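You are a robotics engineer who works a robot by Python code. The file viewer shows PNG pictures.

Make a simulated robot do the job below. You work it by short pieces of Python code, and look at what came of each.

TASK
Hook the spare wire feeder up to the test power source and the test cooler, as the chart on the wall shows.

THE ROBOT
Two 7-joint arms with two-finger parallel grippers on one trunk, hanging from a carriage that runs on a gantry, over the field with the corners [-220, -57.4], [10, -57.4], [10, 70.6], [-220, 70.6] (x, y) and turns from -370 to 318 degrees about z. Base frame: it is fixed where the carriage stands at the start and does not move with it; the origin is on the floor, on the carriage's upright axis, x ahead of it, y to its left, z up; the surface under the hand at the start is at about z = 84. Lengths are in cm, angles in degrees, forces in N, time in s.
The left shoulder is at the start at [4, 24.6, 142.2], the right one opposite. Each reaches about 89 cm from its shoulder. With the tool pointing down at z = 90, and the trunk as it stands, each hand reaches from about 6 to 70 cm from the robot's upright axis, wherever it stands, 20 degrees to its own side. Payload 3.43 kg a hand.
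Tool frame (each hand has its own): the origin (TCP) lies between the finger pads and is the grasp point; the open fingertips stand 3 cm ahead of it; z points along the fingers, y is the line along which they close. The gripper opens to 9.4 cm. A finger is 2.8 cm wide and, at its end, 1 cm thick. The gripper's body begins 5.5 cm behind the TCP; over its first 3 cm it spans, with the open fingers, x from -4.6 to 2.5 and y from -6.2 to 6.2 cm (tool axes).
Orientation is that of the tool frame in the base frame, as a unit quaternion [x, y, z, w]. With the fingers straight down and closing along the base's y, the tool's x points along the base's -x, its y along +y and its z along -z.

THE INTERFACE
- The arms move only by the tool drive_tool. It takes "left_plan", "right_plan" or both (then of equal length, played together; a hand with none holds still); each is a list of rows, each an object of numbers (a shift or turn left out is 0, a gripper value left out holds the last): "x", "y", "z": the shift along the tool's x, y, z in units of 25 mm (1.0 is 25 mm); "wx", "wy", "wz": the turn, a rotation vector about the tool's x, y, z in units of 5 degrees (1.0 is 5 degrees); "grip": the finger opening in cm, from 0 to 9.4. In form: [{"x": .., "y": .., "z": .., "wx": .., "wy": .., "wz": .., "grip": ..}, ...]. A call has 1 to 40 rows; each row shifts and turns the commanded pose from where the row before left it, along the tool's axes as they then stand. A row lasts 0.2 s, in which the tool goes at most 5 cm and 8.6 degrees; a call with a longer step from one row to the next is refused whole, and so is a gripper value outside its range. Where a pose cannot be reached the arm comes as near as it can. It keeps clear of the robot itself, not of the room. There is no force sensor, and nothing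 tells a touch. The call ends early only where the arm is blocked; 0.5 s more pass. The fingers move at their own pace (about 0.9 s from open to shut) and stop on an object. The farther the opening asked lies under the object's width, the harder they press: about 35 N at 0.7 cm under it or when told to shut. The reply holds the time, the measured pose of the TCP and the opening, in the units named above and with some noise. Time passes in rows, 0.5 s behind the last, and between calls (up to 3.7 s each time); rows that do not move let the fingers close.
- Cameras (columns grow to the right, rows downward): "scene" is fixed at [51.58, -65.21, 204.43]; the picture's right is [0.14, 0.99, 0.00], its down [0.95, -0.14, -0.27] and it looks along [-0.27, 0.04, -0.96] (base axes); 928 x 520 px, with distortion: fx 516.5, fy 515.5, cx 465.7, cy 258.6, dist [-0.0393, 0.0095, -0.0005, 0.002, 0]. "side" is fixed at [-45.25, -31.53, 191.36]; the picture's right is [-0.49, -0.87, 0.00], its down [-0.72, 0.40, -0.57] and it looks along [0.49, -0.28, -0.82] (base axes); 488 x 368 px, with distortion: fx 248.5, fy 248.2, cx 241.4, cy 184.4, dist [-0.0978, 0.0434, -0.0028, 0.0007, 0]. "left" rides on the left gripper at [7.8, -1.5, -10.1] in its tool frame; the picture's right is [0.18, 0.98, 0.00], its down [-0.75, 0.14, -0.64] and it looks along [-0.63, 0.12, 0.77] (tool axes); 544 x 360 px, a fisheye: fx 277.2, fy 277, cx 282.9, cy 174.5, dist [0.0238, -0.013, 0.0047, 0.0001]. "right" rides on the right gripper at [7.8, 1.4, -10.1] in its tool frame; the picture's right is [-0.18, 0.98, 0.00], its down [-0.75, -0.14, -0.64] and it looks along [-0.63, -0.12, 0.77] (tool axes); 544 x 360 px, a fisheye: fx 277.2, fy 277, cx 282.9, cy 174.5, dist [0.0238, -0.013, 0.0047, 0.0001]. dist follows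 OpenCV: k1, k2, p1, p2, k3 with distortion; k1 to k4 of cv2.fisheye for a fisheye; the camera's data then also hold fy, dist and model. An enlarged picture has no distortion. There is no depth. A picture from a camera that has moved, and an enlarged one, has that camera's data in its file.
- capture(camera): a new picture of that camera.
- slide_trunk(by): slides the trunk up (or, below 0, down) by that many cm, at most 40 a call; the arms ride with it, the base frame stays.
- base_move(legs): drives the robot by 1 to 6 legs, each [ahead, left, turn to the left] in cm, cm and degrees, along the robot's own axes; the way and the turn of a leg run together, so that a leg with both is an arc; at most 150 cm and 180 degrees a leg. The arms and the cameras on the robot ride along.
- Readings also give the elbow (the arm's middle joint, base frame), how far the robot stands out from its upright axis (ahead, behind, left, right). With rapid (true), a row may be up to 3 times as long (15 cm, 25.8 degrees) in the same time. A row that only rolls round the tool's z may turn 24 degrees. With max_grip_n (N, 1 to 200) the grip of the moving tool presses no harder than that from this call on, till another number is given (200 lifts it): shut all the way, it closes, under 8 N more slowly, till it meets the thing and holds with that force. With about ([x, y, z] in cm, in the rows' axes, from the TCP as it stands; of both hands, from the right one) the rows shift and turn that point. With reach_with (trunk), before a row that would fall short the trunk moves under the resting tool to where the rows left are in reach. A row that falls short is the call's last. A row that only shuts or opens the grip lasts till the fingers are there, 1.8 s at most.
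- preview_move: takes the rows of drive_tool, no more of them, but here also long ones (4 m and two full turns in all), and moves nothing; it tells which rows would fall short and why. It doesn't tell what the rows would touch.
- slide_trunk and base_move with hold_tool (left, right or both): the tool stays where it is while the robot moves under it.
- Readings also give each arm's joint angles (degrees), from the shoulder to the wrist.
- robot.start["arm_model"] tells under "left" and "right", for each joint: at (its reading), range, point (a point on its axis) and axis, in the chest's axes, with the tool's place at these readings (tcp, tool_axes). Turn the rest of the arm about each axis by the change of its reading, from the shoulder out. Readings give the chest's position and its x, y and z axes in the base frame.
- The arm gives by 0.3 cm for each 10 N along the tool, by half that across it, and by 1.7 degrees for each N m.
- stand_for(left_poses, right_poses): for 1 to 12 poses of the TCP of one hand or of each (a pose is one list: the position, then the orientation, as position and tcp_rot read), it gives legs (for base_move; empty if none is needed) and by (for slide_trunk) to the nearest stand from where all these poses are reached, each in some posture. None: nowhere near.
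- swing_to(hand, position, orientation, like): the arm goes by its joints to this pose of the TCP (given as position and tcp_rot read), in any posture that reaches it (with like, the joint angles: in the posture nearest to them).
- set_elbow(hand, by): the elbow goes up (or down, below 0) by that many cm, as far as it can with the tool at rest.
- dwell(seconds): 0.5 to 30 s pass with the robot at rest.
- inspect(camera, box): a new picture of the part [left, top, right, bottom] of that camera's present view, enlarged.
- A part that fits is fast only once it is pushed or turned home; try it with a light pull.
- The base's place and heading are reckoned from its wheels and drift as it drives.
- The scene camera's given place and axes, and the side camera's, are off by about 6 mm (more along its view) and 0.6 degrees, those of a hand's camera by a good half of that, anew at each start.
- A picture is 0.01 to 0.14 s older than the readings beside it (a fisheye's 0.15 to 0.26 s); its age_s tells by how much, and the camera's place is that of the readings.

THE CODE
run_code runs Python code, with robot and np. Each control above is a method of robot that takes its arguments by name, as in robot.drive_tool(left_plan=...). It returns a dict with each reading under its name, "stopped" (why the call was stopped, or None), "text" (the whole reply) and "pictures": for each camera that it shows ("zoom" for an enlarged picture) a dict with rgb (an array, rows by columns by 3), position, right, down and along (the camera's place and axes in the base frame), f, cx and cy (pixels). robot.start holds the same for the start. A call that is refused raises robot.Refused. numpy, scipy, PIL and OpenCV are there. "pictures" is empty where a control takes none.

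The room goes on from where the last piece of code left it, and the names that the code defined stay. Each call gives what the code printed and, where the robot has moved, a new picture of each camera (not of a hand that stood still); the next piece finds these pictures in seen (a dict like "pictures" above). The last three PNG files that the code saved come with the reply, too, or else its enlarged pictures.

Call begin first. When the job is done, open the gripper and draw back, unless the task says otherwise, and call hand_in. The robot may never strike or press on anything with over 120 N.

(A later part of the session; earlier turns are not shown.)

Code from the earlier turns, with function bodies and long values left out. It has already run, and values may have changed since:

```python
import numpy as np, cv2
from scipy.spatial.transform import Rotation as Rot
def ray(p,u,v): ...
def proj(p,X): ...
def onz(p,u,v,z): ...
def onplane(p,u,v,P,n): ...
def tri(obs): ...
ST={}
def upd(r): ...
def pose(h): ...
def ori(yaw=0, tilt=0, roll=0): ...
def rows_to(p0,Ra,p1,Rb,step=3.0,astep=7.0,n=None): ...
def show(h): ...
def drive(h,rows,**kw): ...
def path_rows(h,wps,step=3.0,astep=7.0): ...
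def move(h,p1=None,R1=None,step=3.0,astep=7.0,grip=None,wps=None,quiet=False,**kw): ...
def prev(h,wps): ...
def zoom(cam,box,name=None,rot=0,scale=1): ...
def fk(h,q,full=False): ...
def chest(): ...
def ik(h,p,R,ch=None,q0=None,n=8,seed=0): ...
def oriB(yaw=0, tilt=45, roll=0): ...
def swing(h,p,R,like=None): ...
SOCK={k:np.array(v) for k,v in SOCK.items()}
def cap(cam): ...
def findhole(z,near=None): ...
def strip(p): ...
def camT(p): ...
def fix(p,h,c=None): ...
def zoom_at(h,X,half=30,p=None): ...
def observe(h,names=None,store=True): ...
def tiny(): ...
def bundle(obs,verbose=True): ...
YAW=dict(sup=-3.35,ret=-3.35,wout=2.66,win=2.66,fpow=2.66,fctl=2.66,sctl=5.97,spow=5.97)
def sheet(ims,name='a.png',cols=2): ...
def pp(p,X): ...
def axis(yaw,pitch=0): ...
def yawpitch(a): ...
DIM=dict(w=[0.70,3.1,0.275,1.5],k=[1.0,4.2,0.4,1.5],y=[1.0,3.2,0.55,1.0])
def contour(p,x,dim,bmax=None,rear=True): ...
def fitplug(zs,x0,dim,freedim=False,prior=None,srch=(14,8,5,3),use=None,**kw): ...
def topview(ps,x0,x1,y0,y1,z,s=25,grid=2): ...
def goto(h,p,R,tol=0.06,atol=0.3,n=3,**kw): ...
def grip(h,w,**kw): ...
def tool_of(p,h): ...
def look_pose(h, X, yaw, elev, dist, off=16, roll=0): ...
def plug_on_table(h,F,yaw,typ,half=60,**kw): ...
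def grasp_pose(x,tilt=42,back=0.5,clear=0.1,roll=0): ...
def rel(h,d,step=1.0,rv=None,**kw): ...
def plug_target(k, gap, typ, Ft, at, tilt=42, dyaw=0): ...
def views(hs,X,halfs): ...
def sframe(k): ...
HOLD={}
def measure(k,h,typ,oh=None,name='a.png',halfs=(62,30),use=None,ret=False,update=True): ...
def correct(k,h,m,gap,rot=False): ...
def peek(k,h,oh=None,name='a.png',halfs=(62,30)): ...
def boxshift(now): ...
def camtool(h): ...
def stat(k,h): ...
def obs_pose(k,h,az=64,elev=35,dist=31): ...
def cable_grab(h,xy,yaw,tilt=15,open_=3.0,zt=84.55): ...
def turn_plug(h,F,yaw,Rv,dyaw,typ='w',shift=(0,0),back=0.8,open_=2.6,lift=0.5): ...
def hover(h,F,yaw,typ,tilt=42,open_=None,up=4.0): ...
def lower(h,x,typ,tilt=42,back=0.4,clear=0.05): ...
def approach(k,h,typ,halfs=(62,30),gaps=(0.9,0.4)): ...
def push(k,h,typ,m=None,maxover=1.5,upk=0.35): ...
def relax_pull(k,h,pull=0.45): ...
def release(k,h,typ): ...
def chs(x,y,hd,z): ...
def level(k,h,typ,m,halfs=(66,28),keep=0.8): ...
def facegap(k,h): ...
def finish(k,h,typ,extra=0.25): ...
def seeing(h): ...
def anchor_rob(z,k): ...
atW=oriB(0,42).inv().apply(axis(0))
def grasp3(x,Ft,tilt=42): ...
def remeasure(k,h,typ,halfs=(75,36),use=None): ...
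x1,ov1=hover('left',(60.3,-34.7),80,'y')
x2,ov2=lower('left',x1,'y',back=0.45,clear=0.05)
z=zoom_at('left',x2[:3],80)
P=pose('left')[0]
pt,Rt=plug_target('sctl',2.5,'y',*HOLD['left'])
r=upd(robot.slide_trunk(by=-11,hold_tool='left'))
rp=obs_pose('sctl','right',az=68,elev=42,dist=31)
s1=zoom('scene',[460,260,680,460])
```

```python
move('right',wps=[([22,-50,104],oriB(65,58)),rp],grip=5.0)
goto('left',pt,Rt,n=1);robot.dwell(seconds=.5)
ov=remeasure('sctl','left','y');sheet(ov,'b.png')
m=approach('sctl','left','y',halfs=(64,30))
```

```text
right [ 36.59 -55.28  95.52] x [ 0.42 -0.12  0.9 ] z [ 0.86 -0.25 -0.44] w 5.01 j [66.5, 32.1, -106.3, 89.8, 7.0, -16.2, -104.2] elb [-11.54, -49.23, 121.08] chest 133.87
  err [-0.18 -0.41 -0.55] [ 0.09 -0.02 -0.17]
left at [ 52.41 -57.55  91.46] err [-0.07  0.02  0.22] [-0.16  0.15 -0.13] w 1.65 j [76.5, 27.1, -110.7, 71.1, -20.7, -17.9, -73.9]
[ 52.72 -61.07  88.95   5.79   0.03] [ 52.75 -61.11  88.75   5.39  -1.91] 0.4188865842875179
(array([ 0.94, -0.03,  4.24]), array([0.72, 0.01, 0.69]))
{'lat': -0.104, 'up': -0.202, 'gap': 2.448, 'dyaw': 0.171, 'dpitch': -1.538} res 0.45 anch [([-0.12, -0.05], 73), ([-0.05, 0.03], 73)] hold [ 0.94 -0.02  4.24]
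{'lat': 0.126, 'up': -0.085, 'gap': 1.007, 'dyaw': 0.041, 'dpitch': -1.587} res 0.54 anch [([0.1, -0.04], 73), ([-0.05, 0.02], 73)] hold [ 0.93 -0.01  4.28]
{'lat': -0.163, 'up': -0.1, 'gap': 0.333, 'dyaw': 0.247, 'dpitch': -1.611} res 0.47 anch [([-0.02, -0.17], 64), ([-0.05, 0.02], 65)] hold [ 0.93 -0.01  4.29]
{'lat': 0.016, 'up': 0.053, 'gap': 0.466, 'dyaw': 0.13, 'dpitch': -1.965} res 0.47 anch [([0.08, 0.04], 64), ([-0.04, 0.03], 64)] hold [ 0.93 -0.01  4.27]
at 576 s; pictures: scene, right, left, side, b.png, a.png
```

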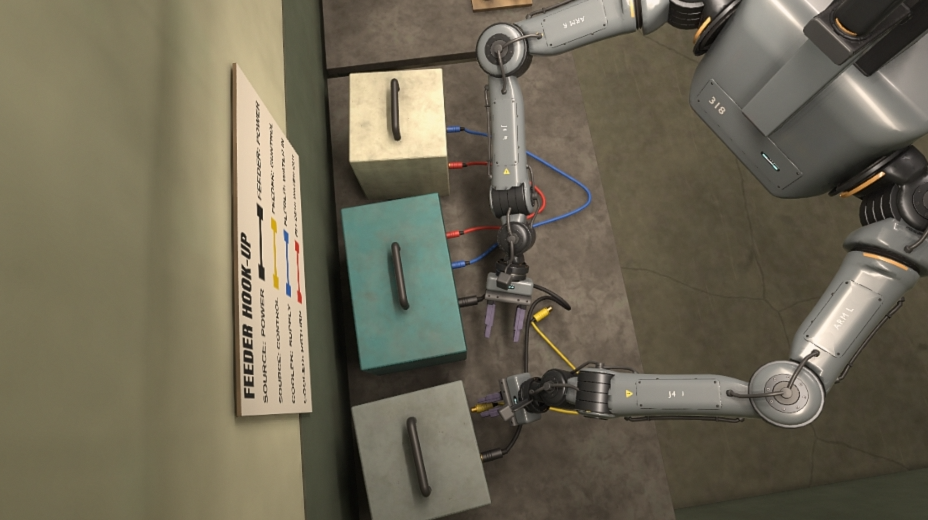

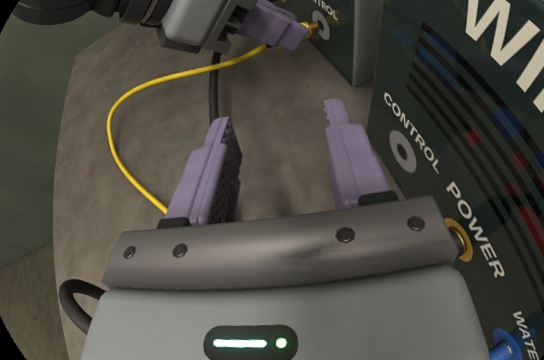

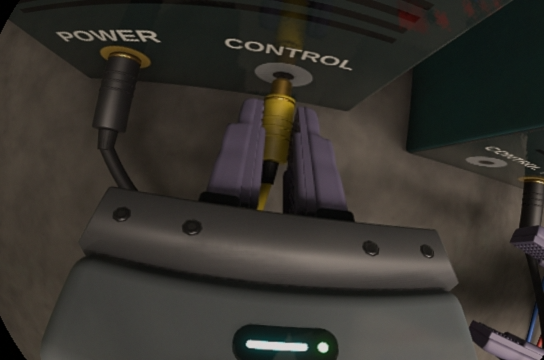

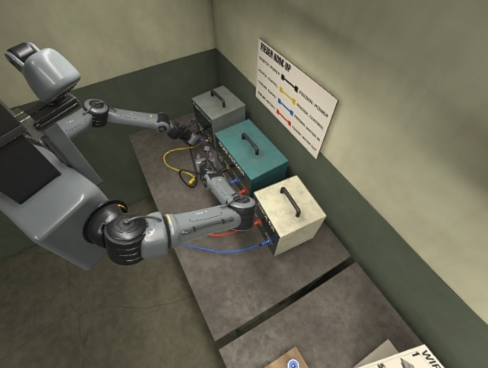

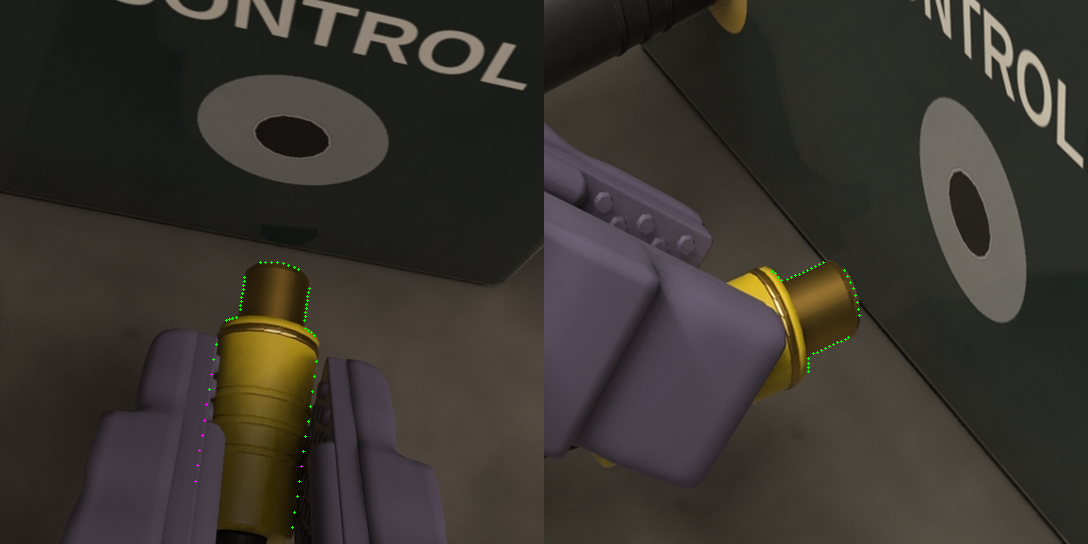

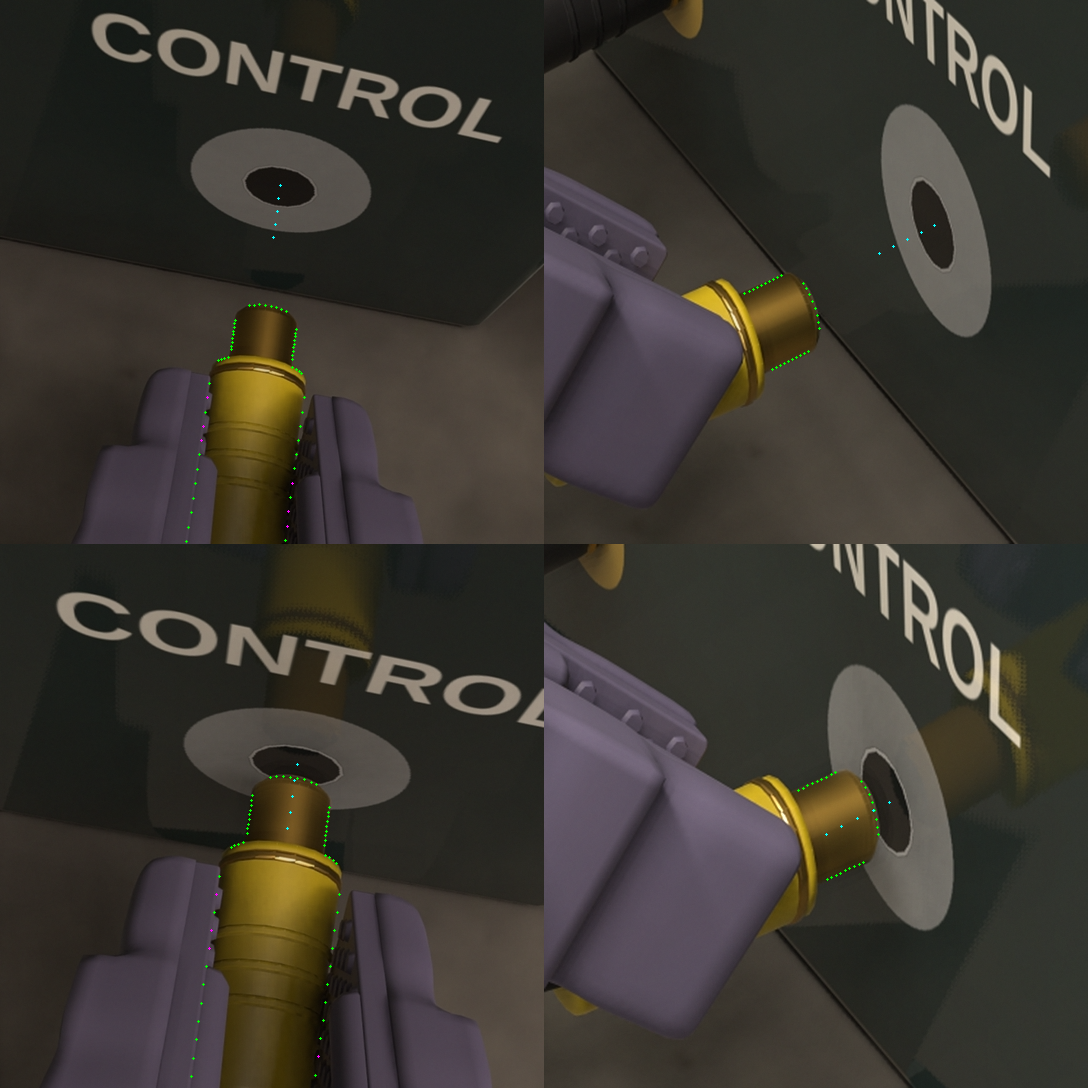

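```python
m=level('sctl','left','y',m,halfs=(64,30),keep=0.5)
if np.hypot(m['lat'],m['up'])<0.09:
    ok=push('sctl','left','y',m);za=peek('sctl','left',name=None);print(ok,boxshift(cap('scene')));sheet(m['ov']+za)
```

```text
{'lat': 0.024, 'up': -0.058, 'gap': 0.496, 'dyaw': 0.179, 'dpitch': 0.63} res 0.48 anch [([-0.0, -0.17], 63), ([-0.05, 0.02], 65)] hold [ 0.89 -0.01  4.39]
{'lat': -0.023, 'up': 0.096, 'gap': 0.342, 'dyaw': 0.138, 'dpitch': 1.048} res 0.5 anch [([0.06, -0.03], 63), ([-0.05, 0.03], 63)] hold [ 0.9  -0.02  4.38]
{'lat': 0.006, 'up': -0.025, 'gap': 0.459, 'dyaw': 0.193, 'dpitch': -0.27} res 0.43 anch [([-0.09, -0.07], 64), ([-0.05, 0.03], 65)] hold [ 0.96 -0.02  4.21]
 gap 0.79 lat 0.01 up -0.02 give 0.29 tilt -0.0003 n 64
 gap 0.60 lat 0.01 up 0.09 give 0.50 tilt -0.0010 n 59
 gap 0.56 lat 0.01 up 0.12 give 0.76 tilt -0.0013 n 58
 gap 0.43 lat 0.01 up 0.08 give 0.93 tilt -0.0018 n 52
 gap 0.15 lat 0.01 up 0.10 give 0.95 tilt -0.0017 n 51
 gap 0.04 lat 0.01 up 0.15 give 1.14 tilt -0.0024 n 45
face gap by cam 0.04 by reading [-0.04 -0.09  0.19] anch [([-0.04, 0.01], 45), ([-0.05, -0.02], 58)] w 1.65
True {'cooler': ([-0.0, 0.01], 0.02, 0.996), 'feeder': ([0.0, 0.01], 0.09, 0.994), 'source': ([-0.0, 0.01], 0.05, 0.994)}
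at 584 s; pictures: scene, right, left, side, a.png
```

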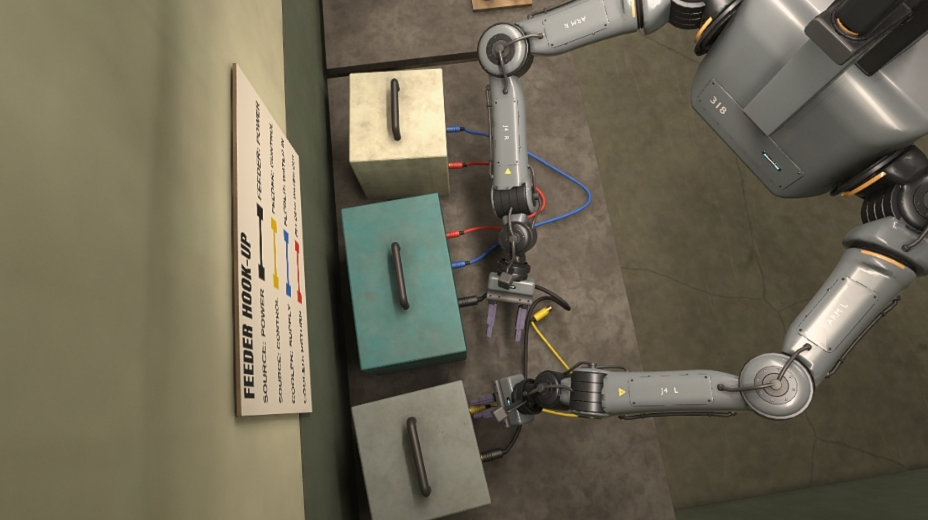

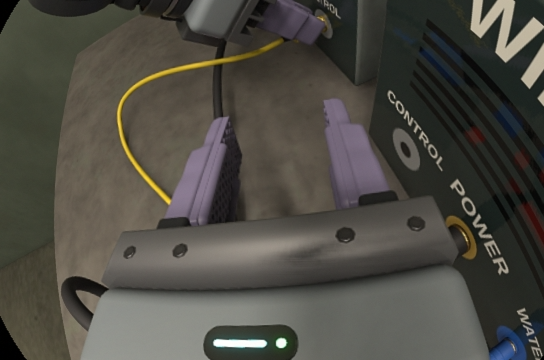

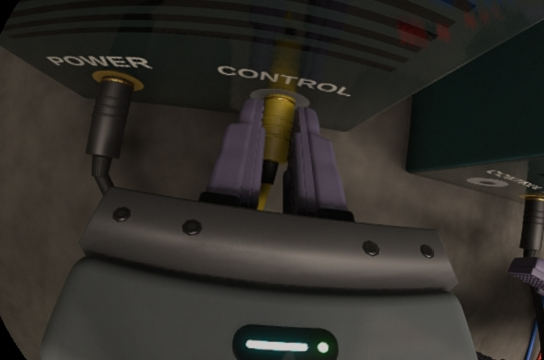

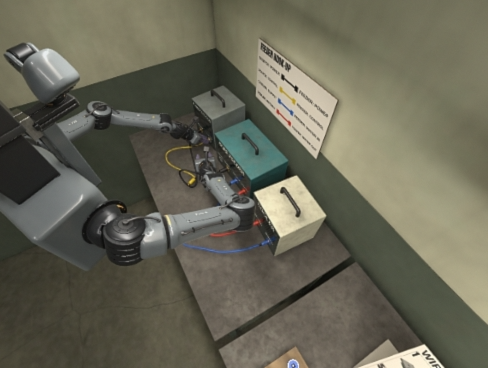

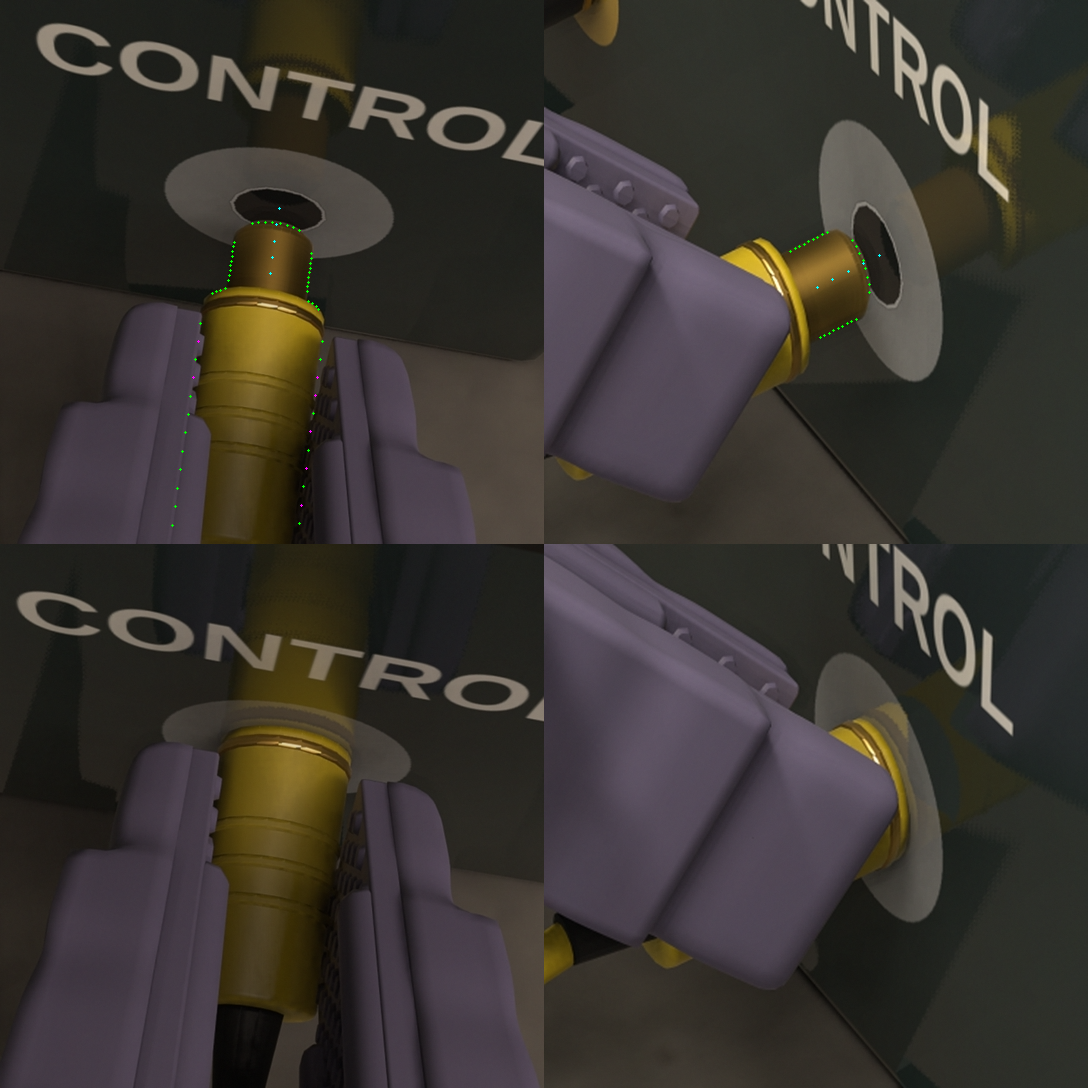

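```python
ok,zs=finish('sctl','left','y',extra=0.15)
zs2=views(['left','right'],SOCK['sctl']-axis(YAW['sctl'])*1.5,[50,28]);sheet(zs+zs2)
if ok:
    move('right',wps=[([32,-54,103],None),([18,-50,106],oriB(65,45))],quiet=True)
    move('left',wps=[([53,-55,101],None),([50,-40,103],oriB(-50,42))],quiet=True)
    robot.dwell(seconds=.5)
    zl=fix(zoom_at('left',[36,-44,85],60),'left');zr=fix(zoom_at('right',[36,-44,85],50),'right')
    s1=zoom('scene',[460,260,680,460]);sheet(topview([s1],24,64,-62,-24,85,18)+[zl,zr],'b.png',cols=3)
```

```text
home [ 0.04  0.01  0.17 45.  ] -0.0025
 relaxed [-0.01  0.01  0.04 46.  ] -0.0001
 pulled [-0.    0.    0.04 46.  ] 0.0012
face gap by cam -0.0 by reading [-0.05 -0.07  0.13] anch [([-0.01, 0.03], 47), ([-0.09, -0.06], 58)] w 1.65
moved on pull -0.04480643504769907
left width 3.74 None
at 596 s; pictures: scene, right, left, side, a.png
```

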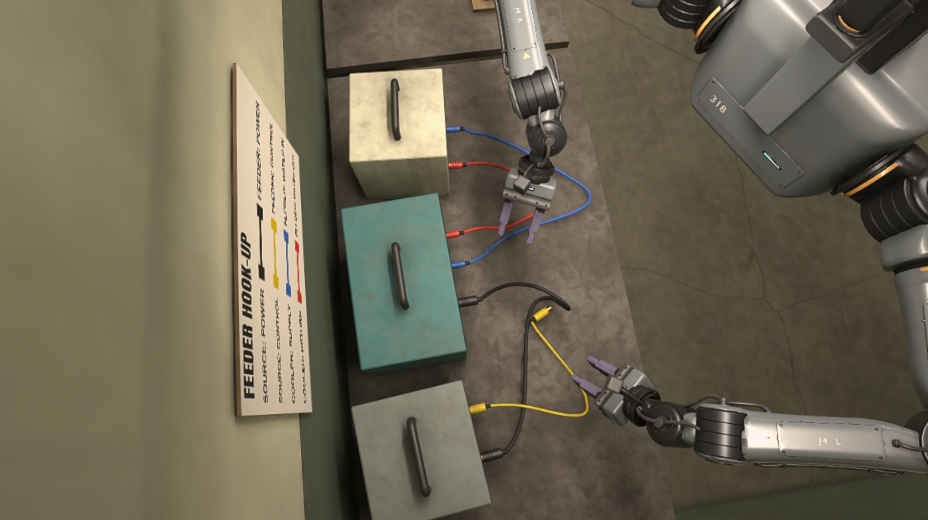

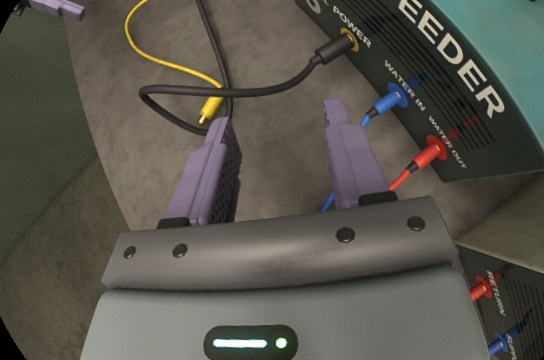

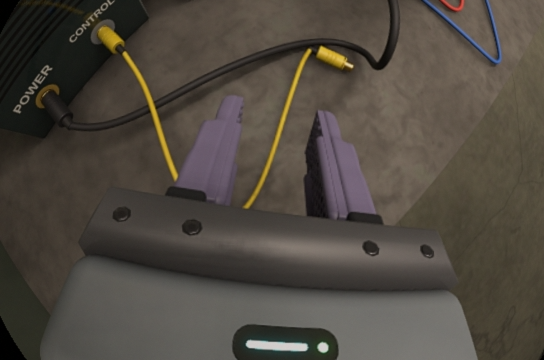

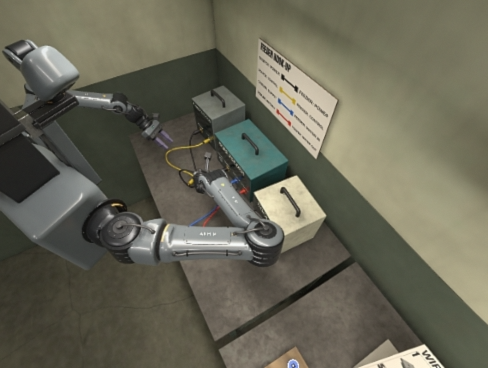

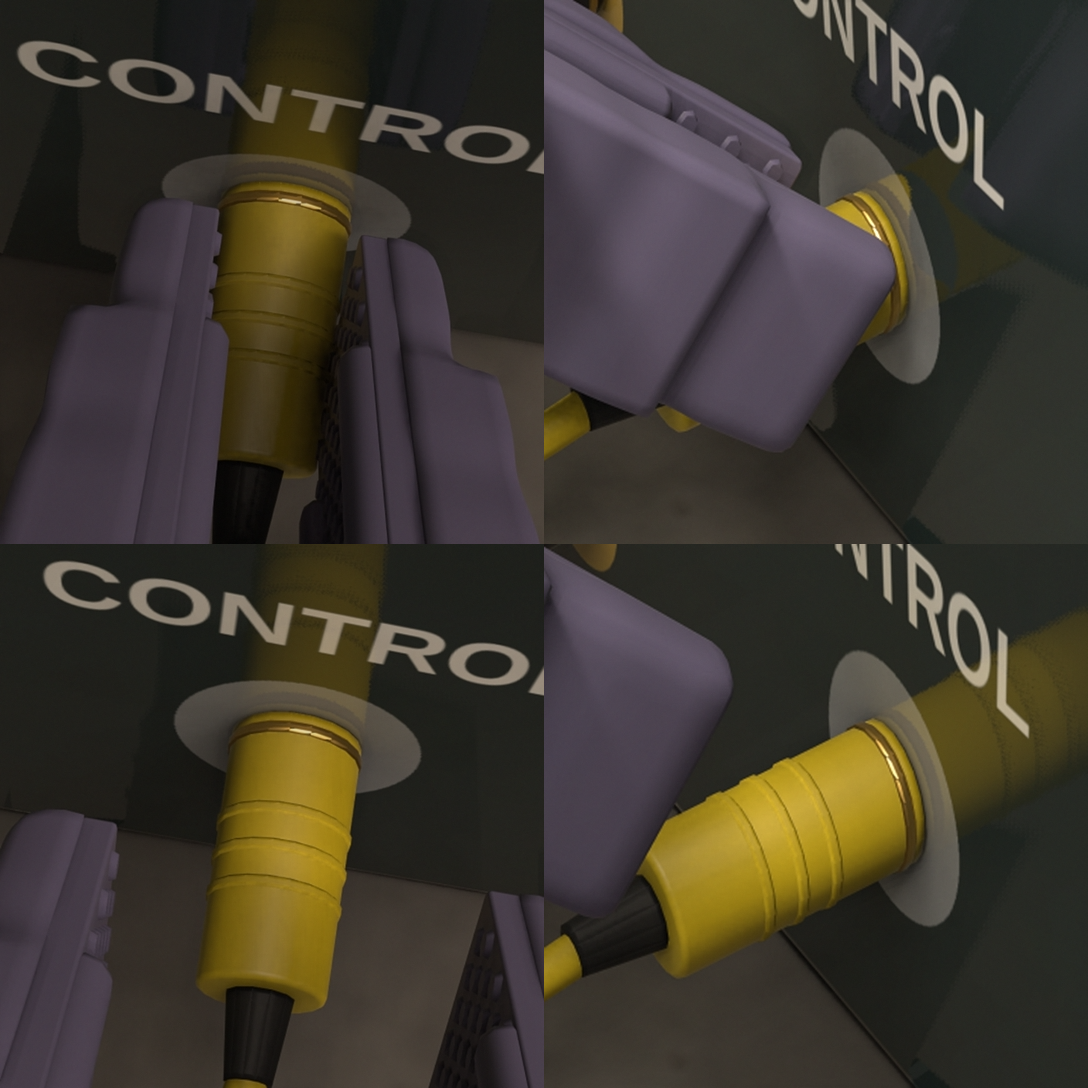

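```python
sheet([zl,zr],'c.png');sheet(topview([zl,s1],28,46,-54,-36,85,30),'d.png')
```

```text
at 596 s; pictures: c.png, d.png
```

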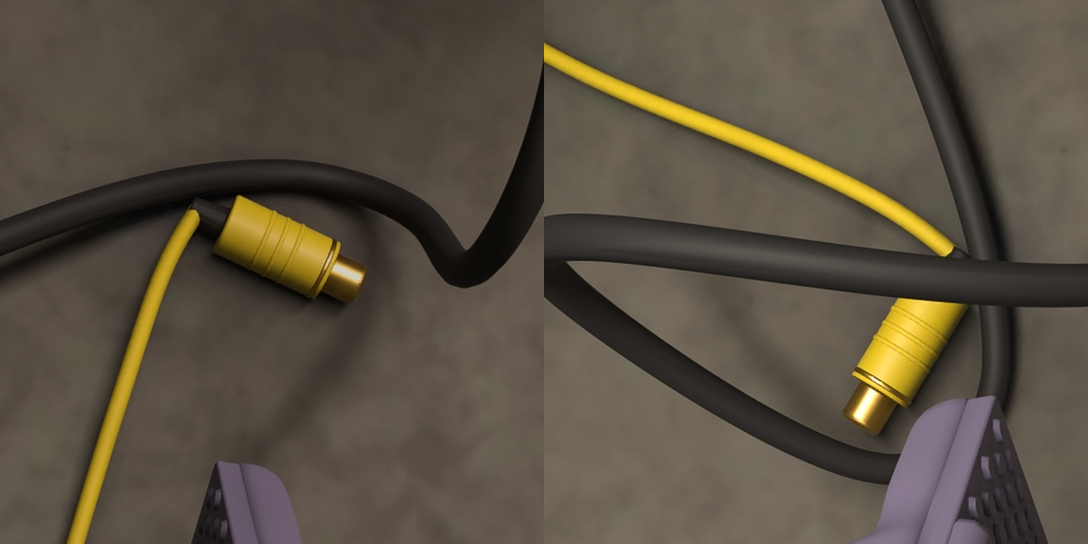

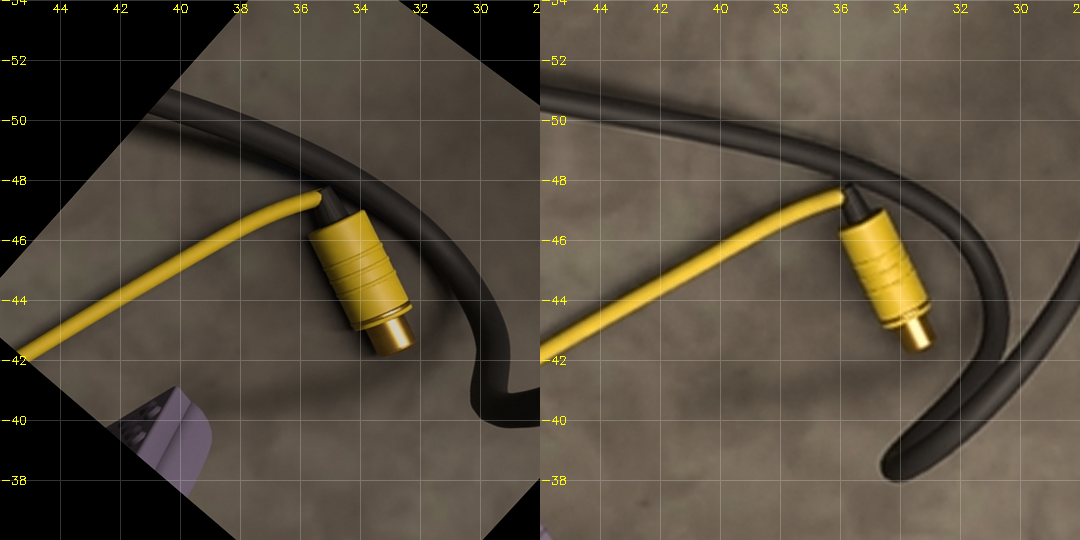

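```python
upd(robot.slide_trunk(by=8))
move('left',[44,-42.7,97],oriB(-58,25),quiet=True,grip=2.6)
p,R=cable_grab('left',(41.6,-44.0),-58,tilt=25,open_=2.6,zt=84.75)
move('left',wps=[(p+[1.5,1,1.2],None),(p+[9,5,3],None),([54,-38,100],oriB(-75,25)),([54,-38,110],oriB(-82,25))],step=1.0,astep=4)
robot.dwell(seconds=2)
RA=ori(98,48);pA=np.array([36,-40,105]);print(ik('right',pA,RA,n=4)[:2])
sheet([zoom('side',[140,110,230,200]),zoom_at('left',[47,-39,103],60)])
```

```text
left at [ 42.73 -43.35  90.61] err [ 0.05 -0.02  0.14] [ 0.19  0.41 -0.08] w 2.66 j [76.4, 26.5, -121.6, 75.8, -29.9, 11.0, -122.5]
left width 0.48 None
left [ 54.12 -38.02 110.26] x [-0.9  -0.13  0.42] z [-0.41 -0.06 -0.91] w 0.48 j [104.6, 41.3, -128.0, 88.1, -48.9, 33.4, -148.0] elb [63.51, -9.26, 147.34] chest 142.21
  err [ 0.12 -0.02  0.26] [-0.09 -0.34  0.49]
[(41, array([ 44.,  28., -67., 103., -43., -24.,  58.]), array([-12., -44., 120.])), (41, array([ 47.,  29., -71., 103., -41., -23.,  60.]), array([-12., -45., 122.]))]
at 615 s; pictures: scene, right, left, side, a.png
```

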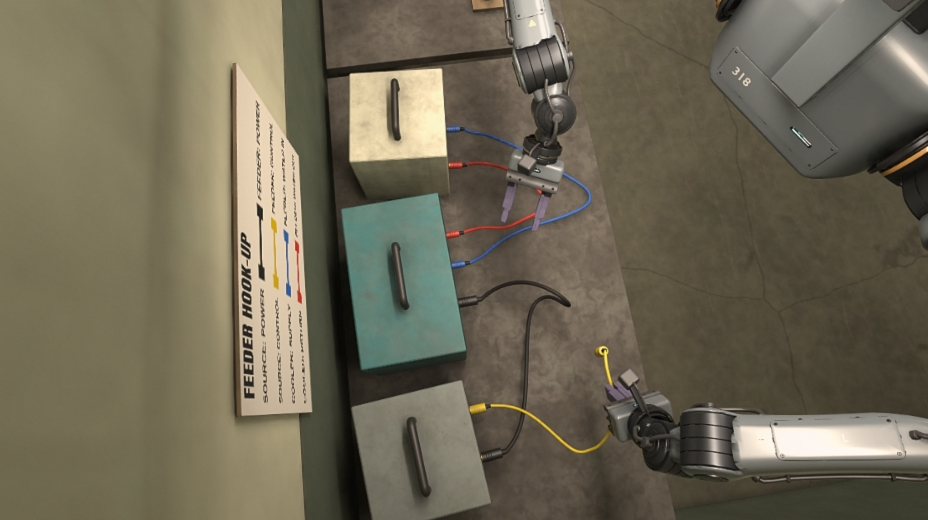

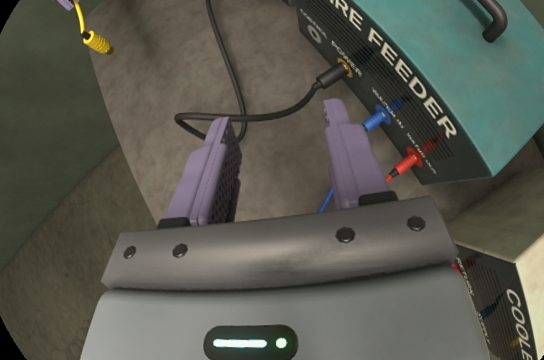

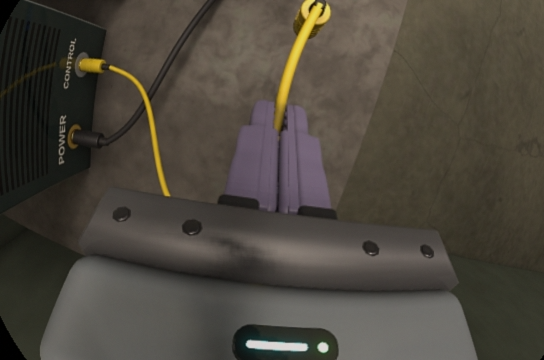

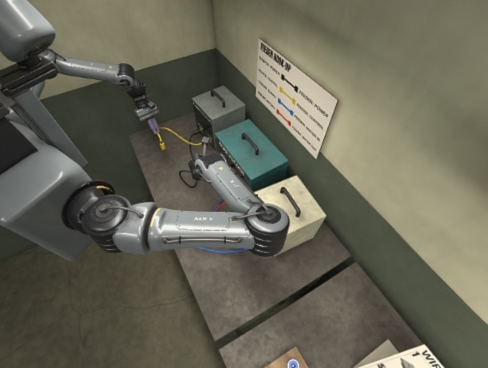

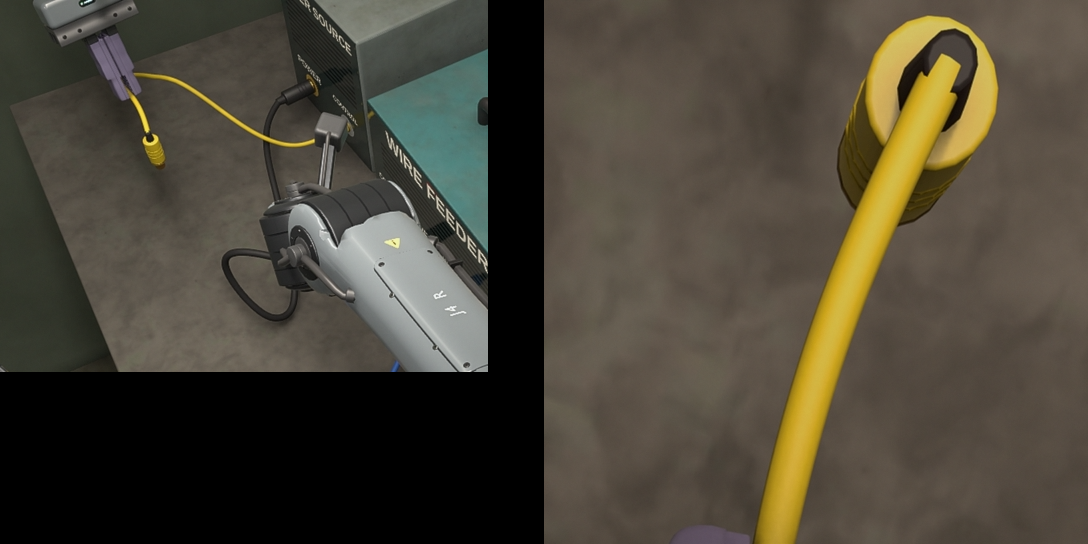

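```python
Rb=oriB(90,48)
move('right',[26,-42,113],Rb,quiet=True,grip=3.8);show('right')
wps=[(None,Rb*Rot.from_euler('z',a,degrees=True)) for a in(60,120,180)]
move('right',wps=wps,astep=8)
RA=ori(90,48)
move('right',[37,-38.7,106],RA);robot.dwell(seconds=1)
za=fix(zoom_at('right',[45.7,-38.5,102],60),'right');zb=fix(zoom_at('left',[45.7,-38.5,103],50),'left')
sheet([za,zb])
```

```text
right [ 26.18 -42.06 112.65] x [ 0.67 -0.    0.74] z [ 0.74  0.   -0.67] w 3.8 j [81.0, 48.9, -104.4, 125.6, -25.3, -20.8, -94.2] elb [-20.46, -50.17, 137.54] chest 142.25
right [ 26.06 -42.05 112.92] x [-0.67  0.   -0.74] z [ 0.74  0.   -0.67] w 3.8 j [63.9, 50.2, -83.3, 125.6, -36.6, -22.4, 81.2] elb [-22.01, -48.22, 132.12] chest 142.16
  err [-0.12  0.01  0.27] [ 0.15 -0.05 -0.06]
right [ 37.08 -38.65 106.12] x [-0.67 -0.   -0.74] z [ 0.74  0.   -0.67] w 3.8 j [59.2, 28.9, -88.1, 107.4, -29.5, -29.2, 75.2] elb [-10.55, -47.95, 126.2] chest 142.22
  err [0.08 0.05 0.12] [-0.05  0.1   0.1 ]
at 625 s; pictures: scene, right, side, a.png
```

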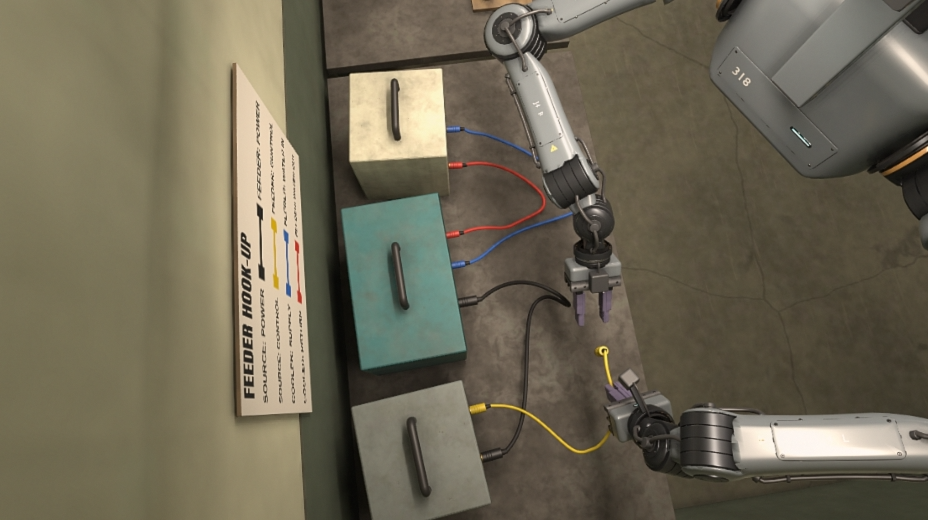

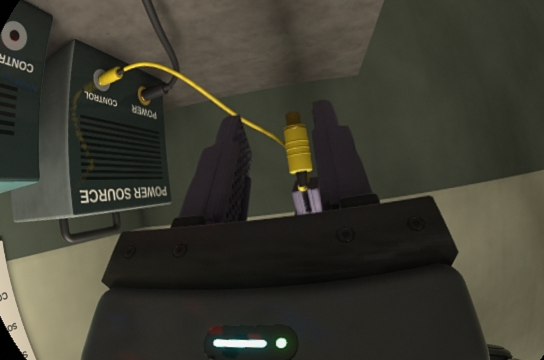

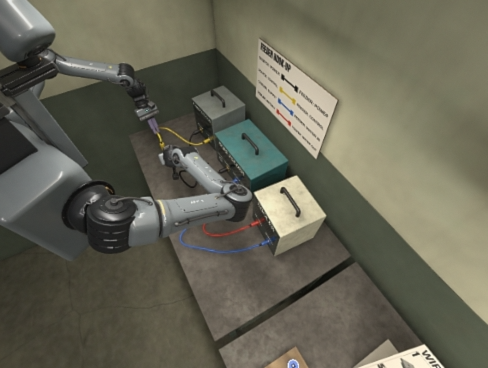

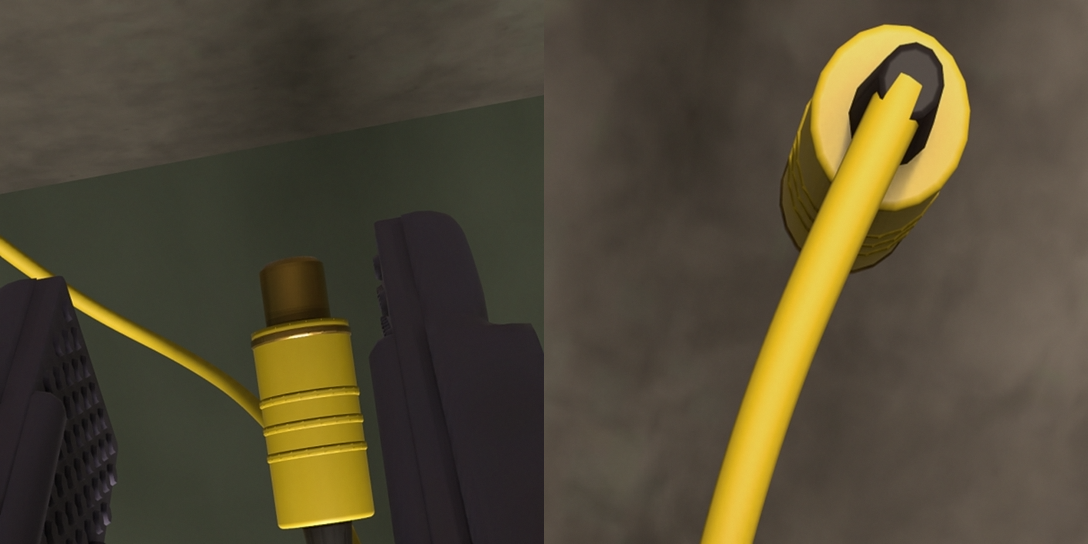

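```python
Br,e=tri([(za,325,520),(zb,890-544,116)]);print(Br,e)
xv,e,ov=fitplug([za],np.r_[Br-[0,0,3.6],90,-89.9],DIM['y'],srch=(14,8,5,3),prior=lambda v:[(v[0]-Br[0])/0.02,(v[3]-90)/0.1,(v[4]+89.9)/0.1]);print(xv,e)
Fv=xv[:3];print('front check in top view',pp(zb,Fv)[0],pp(zb,Fv+[0,0,3.6])[0])
Ft3=np.array([1.15,-0.08,3.95]);pT=Fv-RA.apply(Ft3);print(pT,RA.apply(atW))
goto('right',pT-RA.apply([0,0,0])-[2.5,0,0],RA,n=1,step=1.5);robot.dwell(seconds=.5)
za2=fix(zoom_at('right',Fv+[0,0,1],70),'right')
xv2,e,ov2=fitplug([za2],xv[:5],DIM['y'],srch=(14,8,5,3),prior=lambda v:[(v[0]-Br[0])/0.02,(v[3]-90)/0.1,(v[4]+89.9)/0.1]);print(xv2,e)
P,Q=tool_of(za2,'right');d=xv2[:3]-RA.apply(Ft3)-P;print(d)
rel('right',d,0.6);robot.dwell(seconds=.5)
sheet([ov[0],ov2[0],zoom_at('right',Fv+[0,0,1],70),zoom_at('left',Fv+[0,0,2],70)])
```

```text
[ 45.52 -38.15 106.42] [0.07 0.07]
[ 45.51 -38.06 102.83  90.   -89.89   0.9    3.6    0.58   1.1 ] 0.4715522650396154
front check in top view [302.03 219.79] [359.99 119.25]
[ 43.34 -37.98 106.33] [ 0.  0. -1.]
right at [ 40.97 -38.07 106.4 ] err [ 0.13 -0.09  0.07] [ 0.09 -0.31 -0.21] w 3.8 j [60.0, 22.4, -88.1, 101.5, -29.6, -29.6, 76.1]
[ 45.55 -38.27 102.72  90.   -89.91   0.9    3.6    0.58   1.1 ] 0.5204140112435374
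[ 2.42 -0.02  0.1 ]
at 631 s; pictures: scene, right, side, a.png
```

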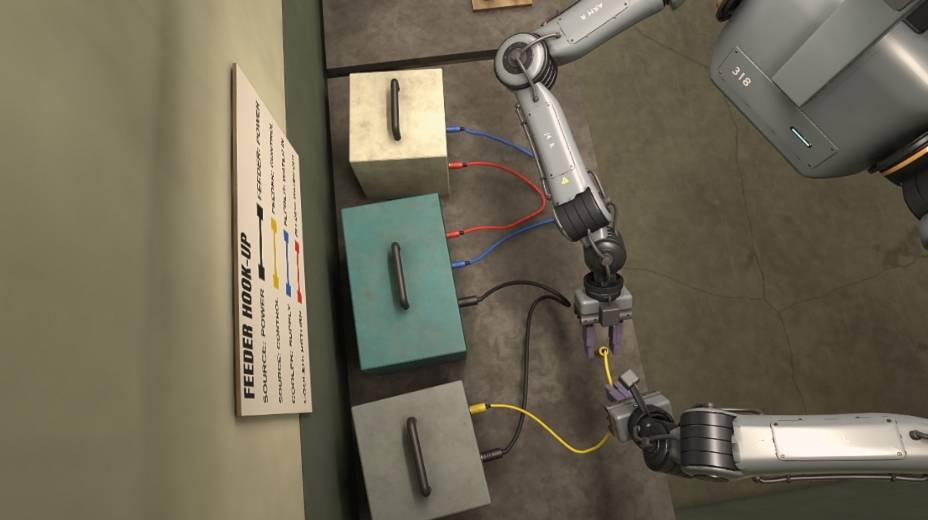

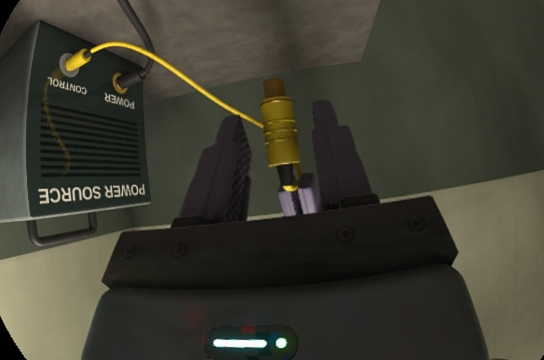

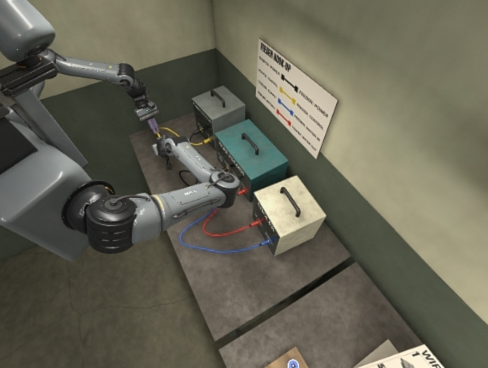

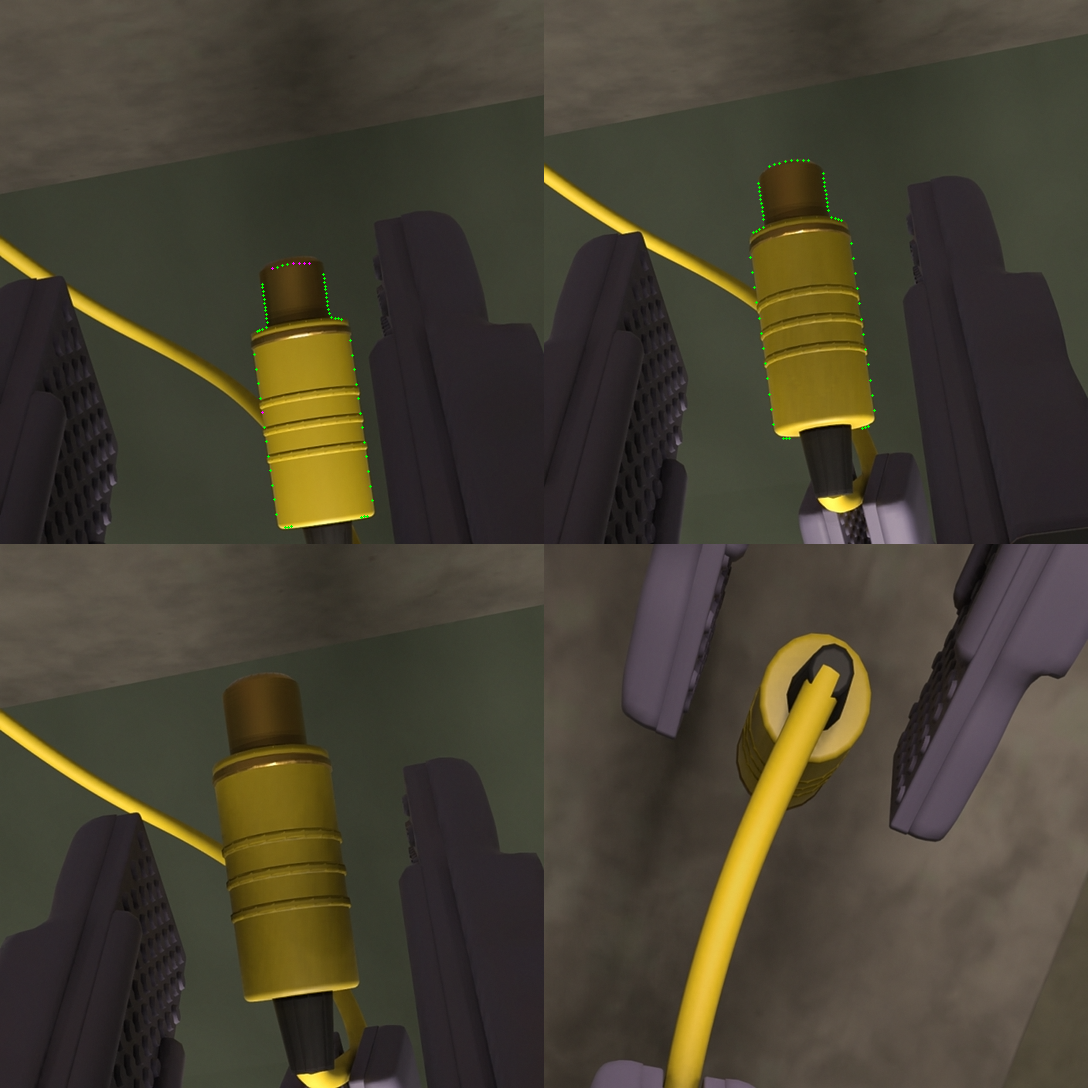

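```python
grip('right',0,max_grip_n=200)
z=zoom_at('right',Fv+[0,0,1],70)
if 1.5<ST['right_width']<1.9:
    grip('left',4.0,max_grip_n=200)
    move('left',wps=[([57,-38,117],None),([64,-42,118],oriB(-55,40))],step=1.5,quiet=True)
    HOLD['right']=(Ft3,atW)
    pt,Rt=plug_target('fctl',2.5,'y',*HOLD['right']);print(pt)
    Rm=Rot.from_euler('y',35,degrees=True)*Rot.from_euler('x',-60,degrees=True)*RA
    wps=[([42,-42,107],Rm),([40,-48,105],Rt)]
    prev('right',wps+[(pt,Rt)])
    move('right',wps=wps,step=1.0,astep=4)
sheet([z])
```

```text
right width 1.63 None
left width 3.99 None
[ 36.52 -56.64  91.14]
every row is in reach
right [ 40.05 -47.79 105.09] x [ 0.04 -0.74  0.67] z [ 0.03 -0.67 -0.74] w 1.63 j [83.4, -17.7, -114.1, 62.6, -81.9, -35.4, 21.5] elb [15.15, -39.38, 137.27] chest 142.3
  err [0.05 0.21 0.09] [-0.03  0.25  0.02]
at 642 s; pictures: scene, right, left, side, a.png
```

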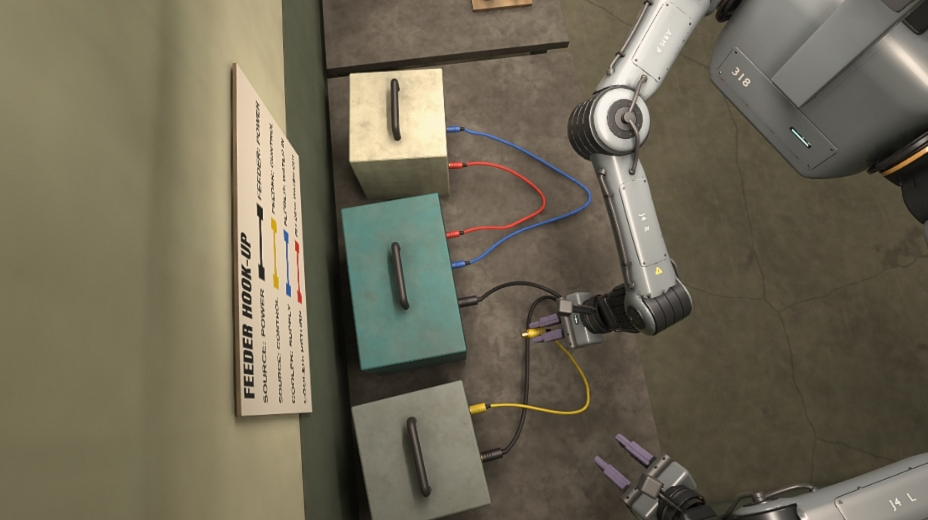

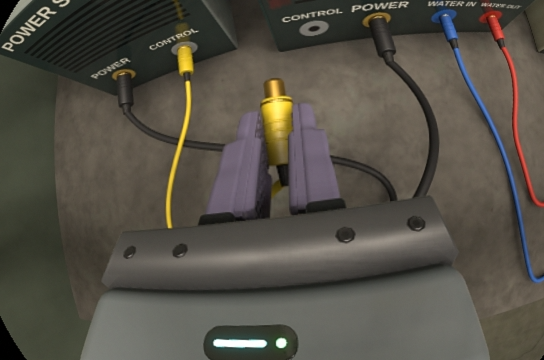

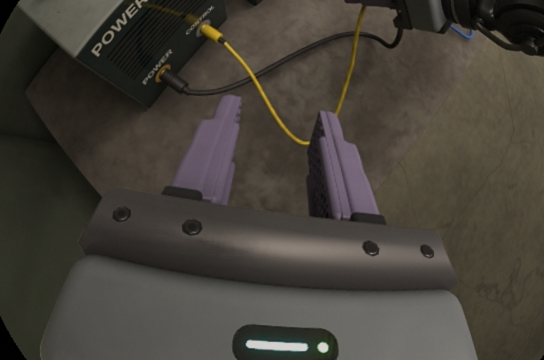

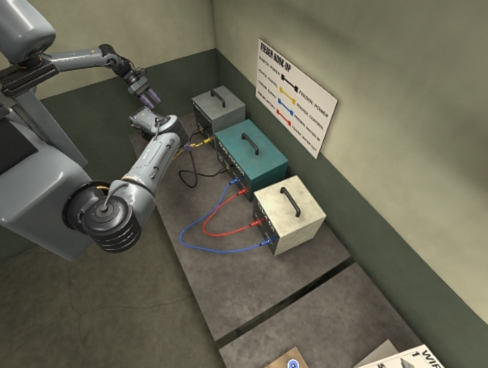

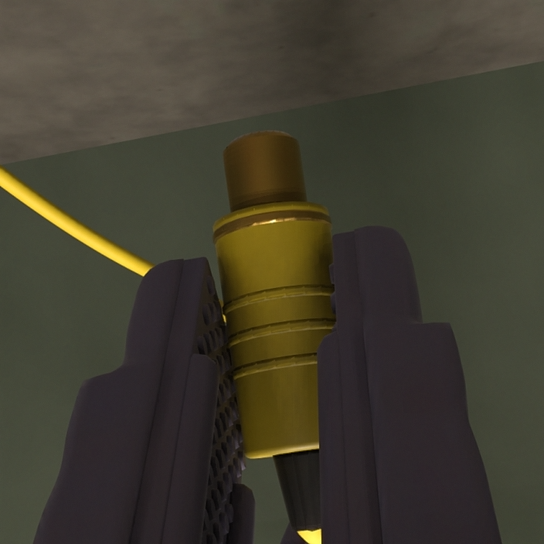

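```python
move('right',[37.5,-55.5,104],Rt,quiet=True,step=1.5)
upd(robot.slide_trunk(by=-8))
move('right',pt,Rt,step=1.0)
lp=obs_pose('fctl','left',az=64,elev=38,dist=31);print(lp[0])
move('left',wps=[([60,-48,103],oriB(-58,62)),lp],quiet=True,grip=5.5)
goto('right',pt,Rt,n=1);robot.dwell(seconds=.5)
ov=remeasure('fctl','right','y');sheet(ov,'b.png')
m=approach('fctl','right','y',halfs=(64,30))
```

```text
right [ 36.49 -56.65  91.09] x [ 0.04 -0.74  0.67] z [ 0.04 -0.67 -0.74] w 1.63 j [79.4, -10.0, -121.1, 57.1, -64.9, -35.5, 7.9] elb [11.34, -42.37, 126.86] chest 134.48
  err [-0.03 -0.01 -0.05] [ 0.06 -0.22  0.38]
[ 51.76 -50.79  95.28]
right at [ 36.38 -56.71  90.99] err [-0.14 -0.07 -0.15] [-0.02 -0.05  0.14] w 1.63 j [79.3, -9.9, -121.3, 56.7, -64.4, -35.3, 7.4]
[ 36.64 -60.27  88.76   2.79   0.03] [ 36.64 -60.35  89.04   3.15   3.06] 0.46046598477418665
(array([ 1.4 , -0.07,  3.8 ]), array([ 0.78, -0.01,  0.63]))
{'lat': -0.125, 'up': 0.133, 'gap': 2.283, 'dyaw': 0.452, 'dpitch': 3.43} res 0.46 anch [([-0.08, -0.12], 73), ([-0.01, -0.04], 72)] hold [ 1.4  -0.08  3.81]
{'lat': 0.043, 'up': 0.007, 'gap': 0.908, 'dyaw': 0.14, 'dpitch': 4.792} res 0.51 anch [([-0.08, -0.11], 73), ([-0.01, -0.04], 65)] hold [ 1.38 -0.08  3.89]
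{'lat': 0.04, 'up': -0.011, 'gap': 0.471, 'dyaw': -0.157, 'dpitch': 4.881} res 0.51 anch [([0.03, -0.08], 63), ([-0.01, -0.05], 64)] hold [ 1.36 -0.09  3.95]
at 653 s; pictures: scene, right, left, side, b.png, a.png
```

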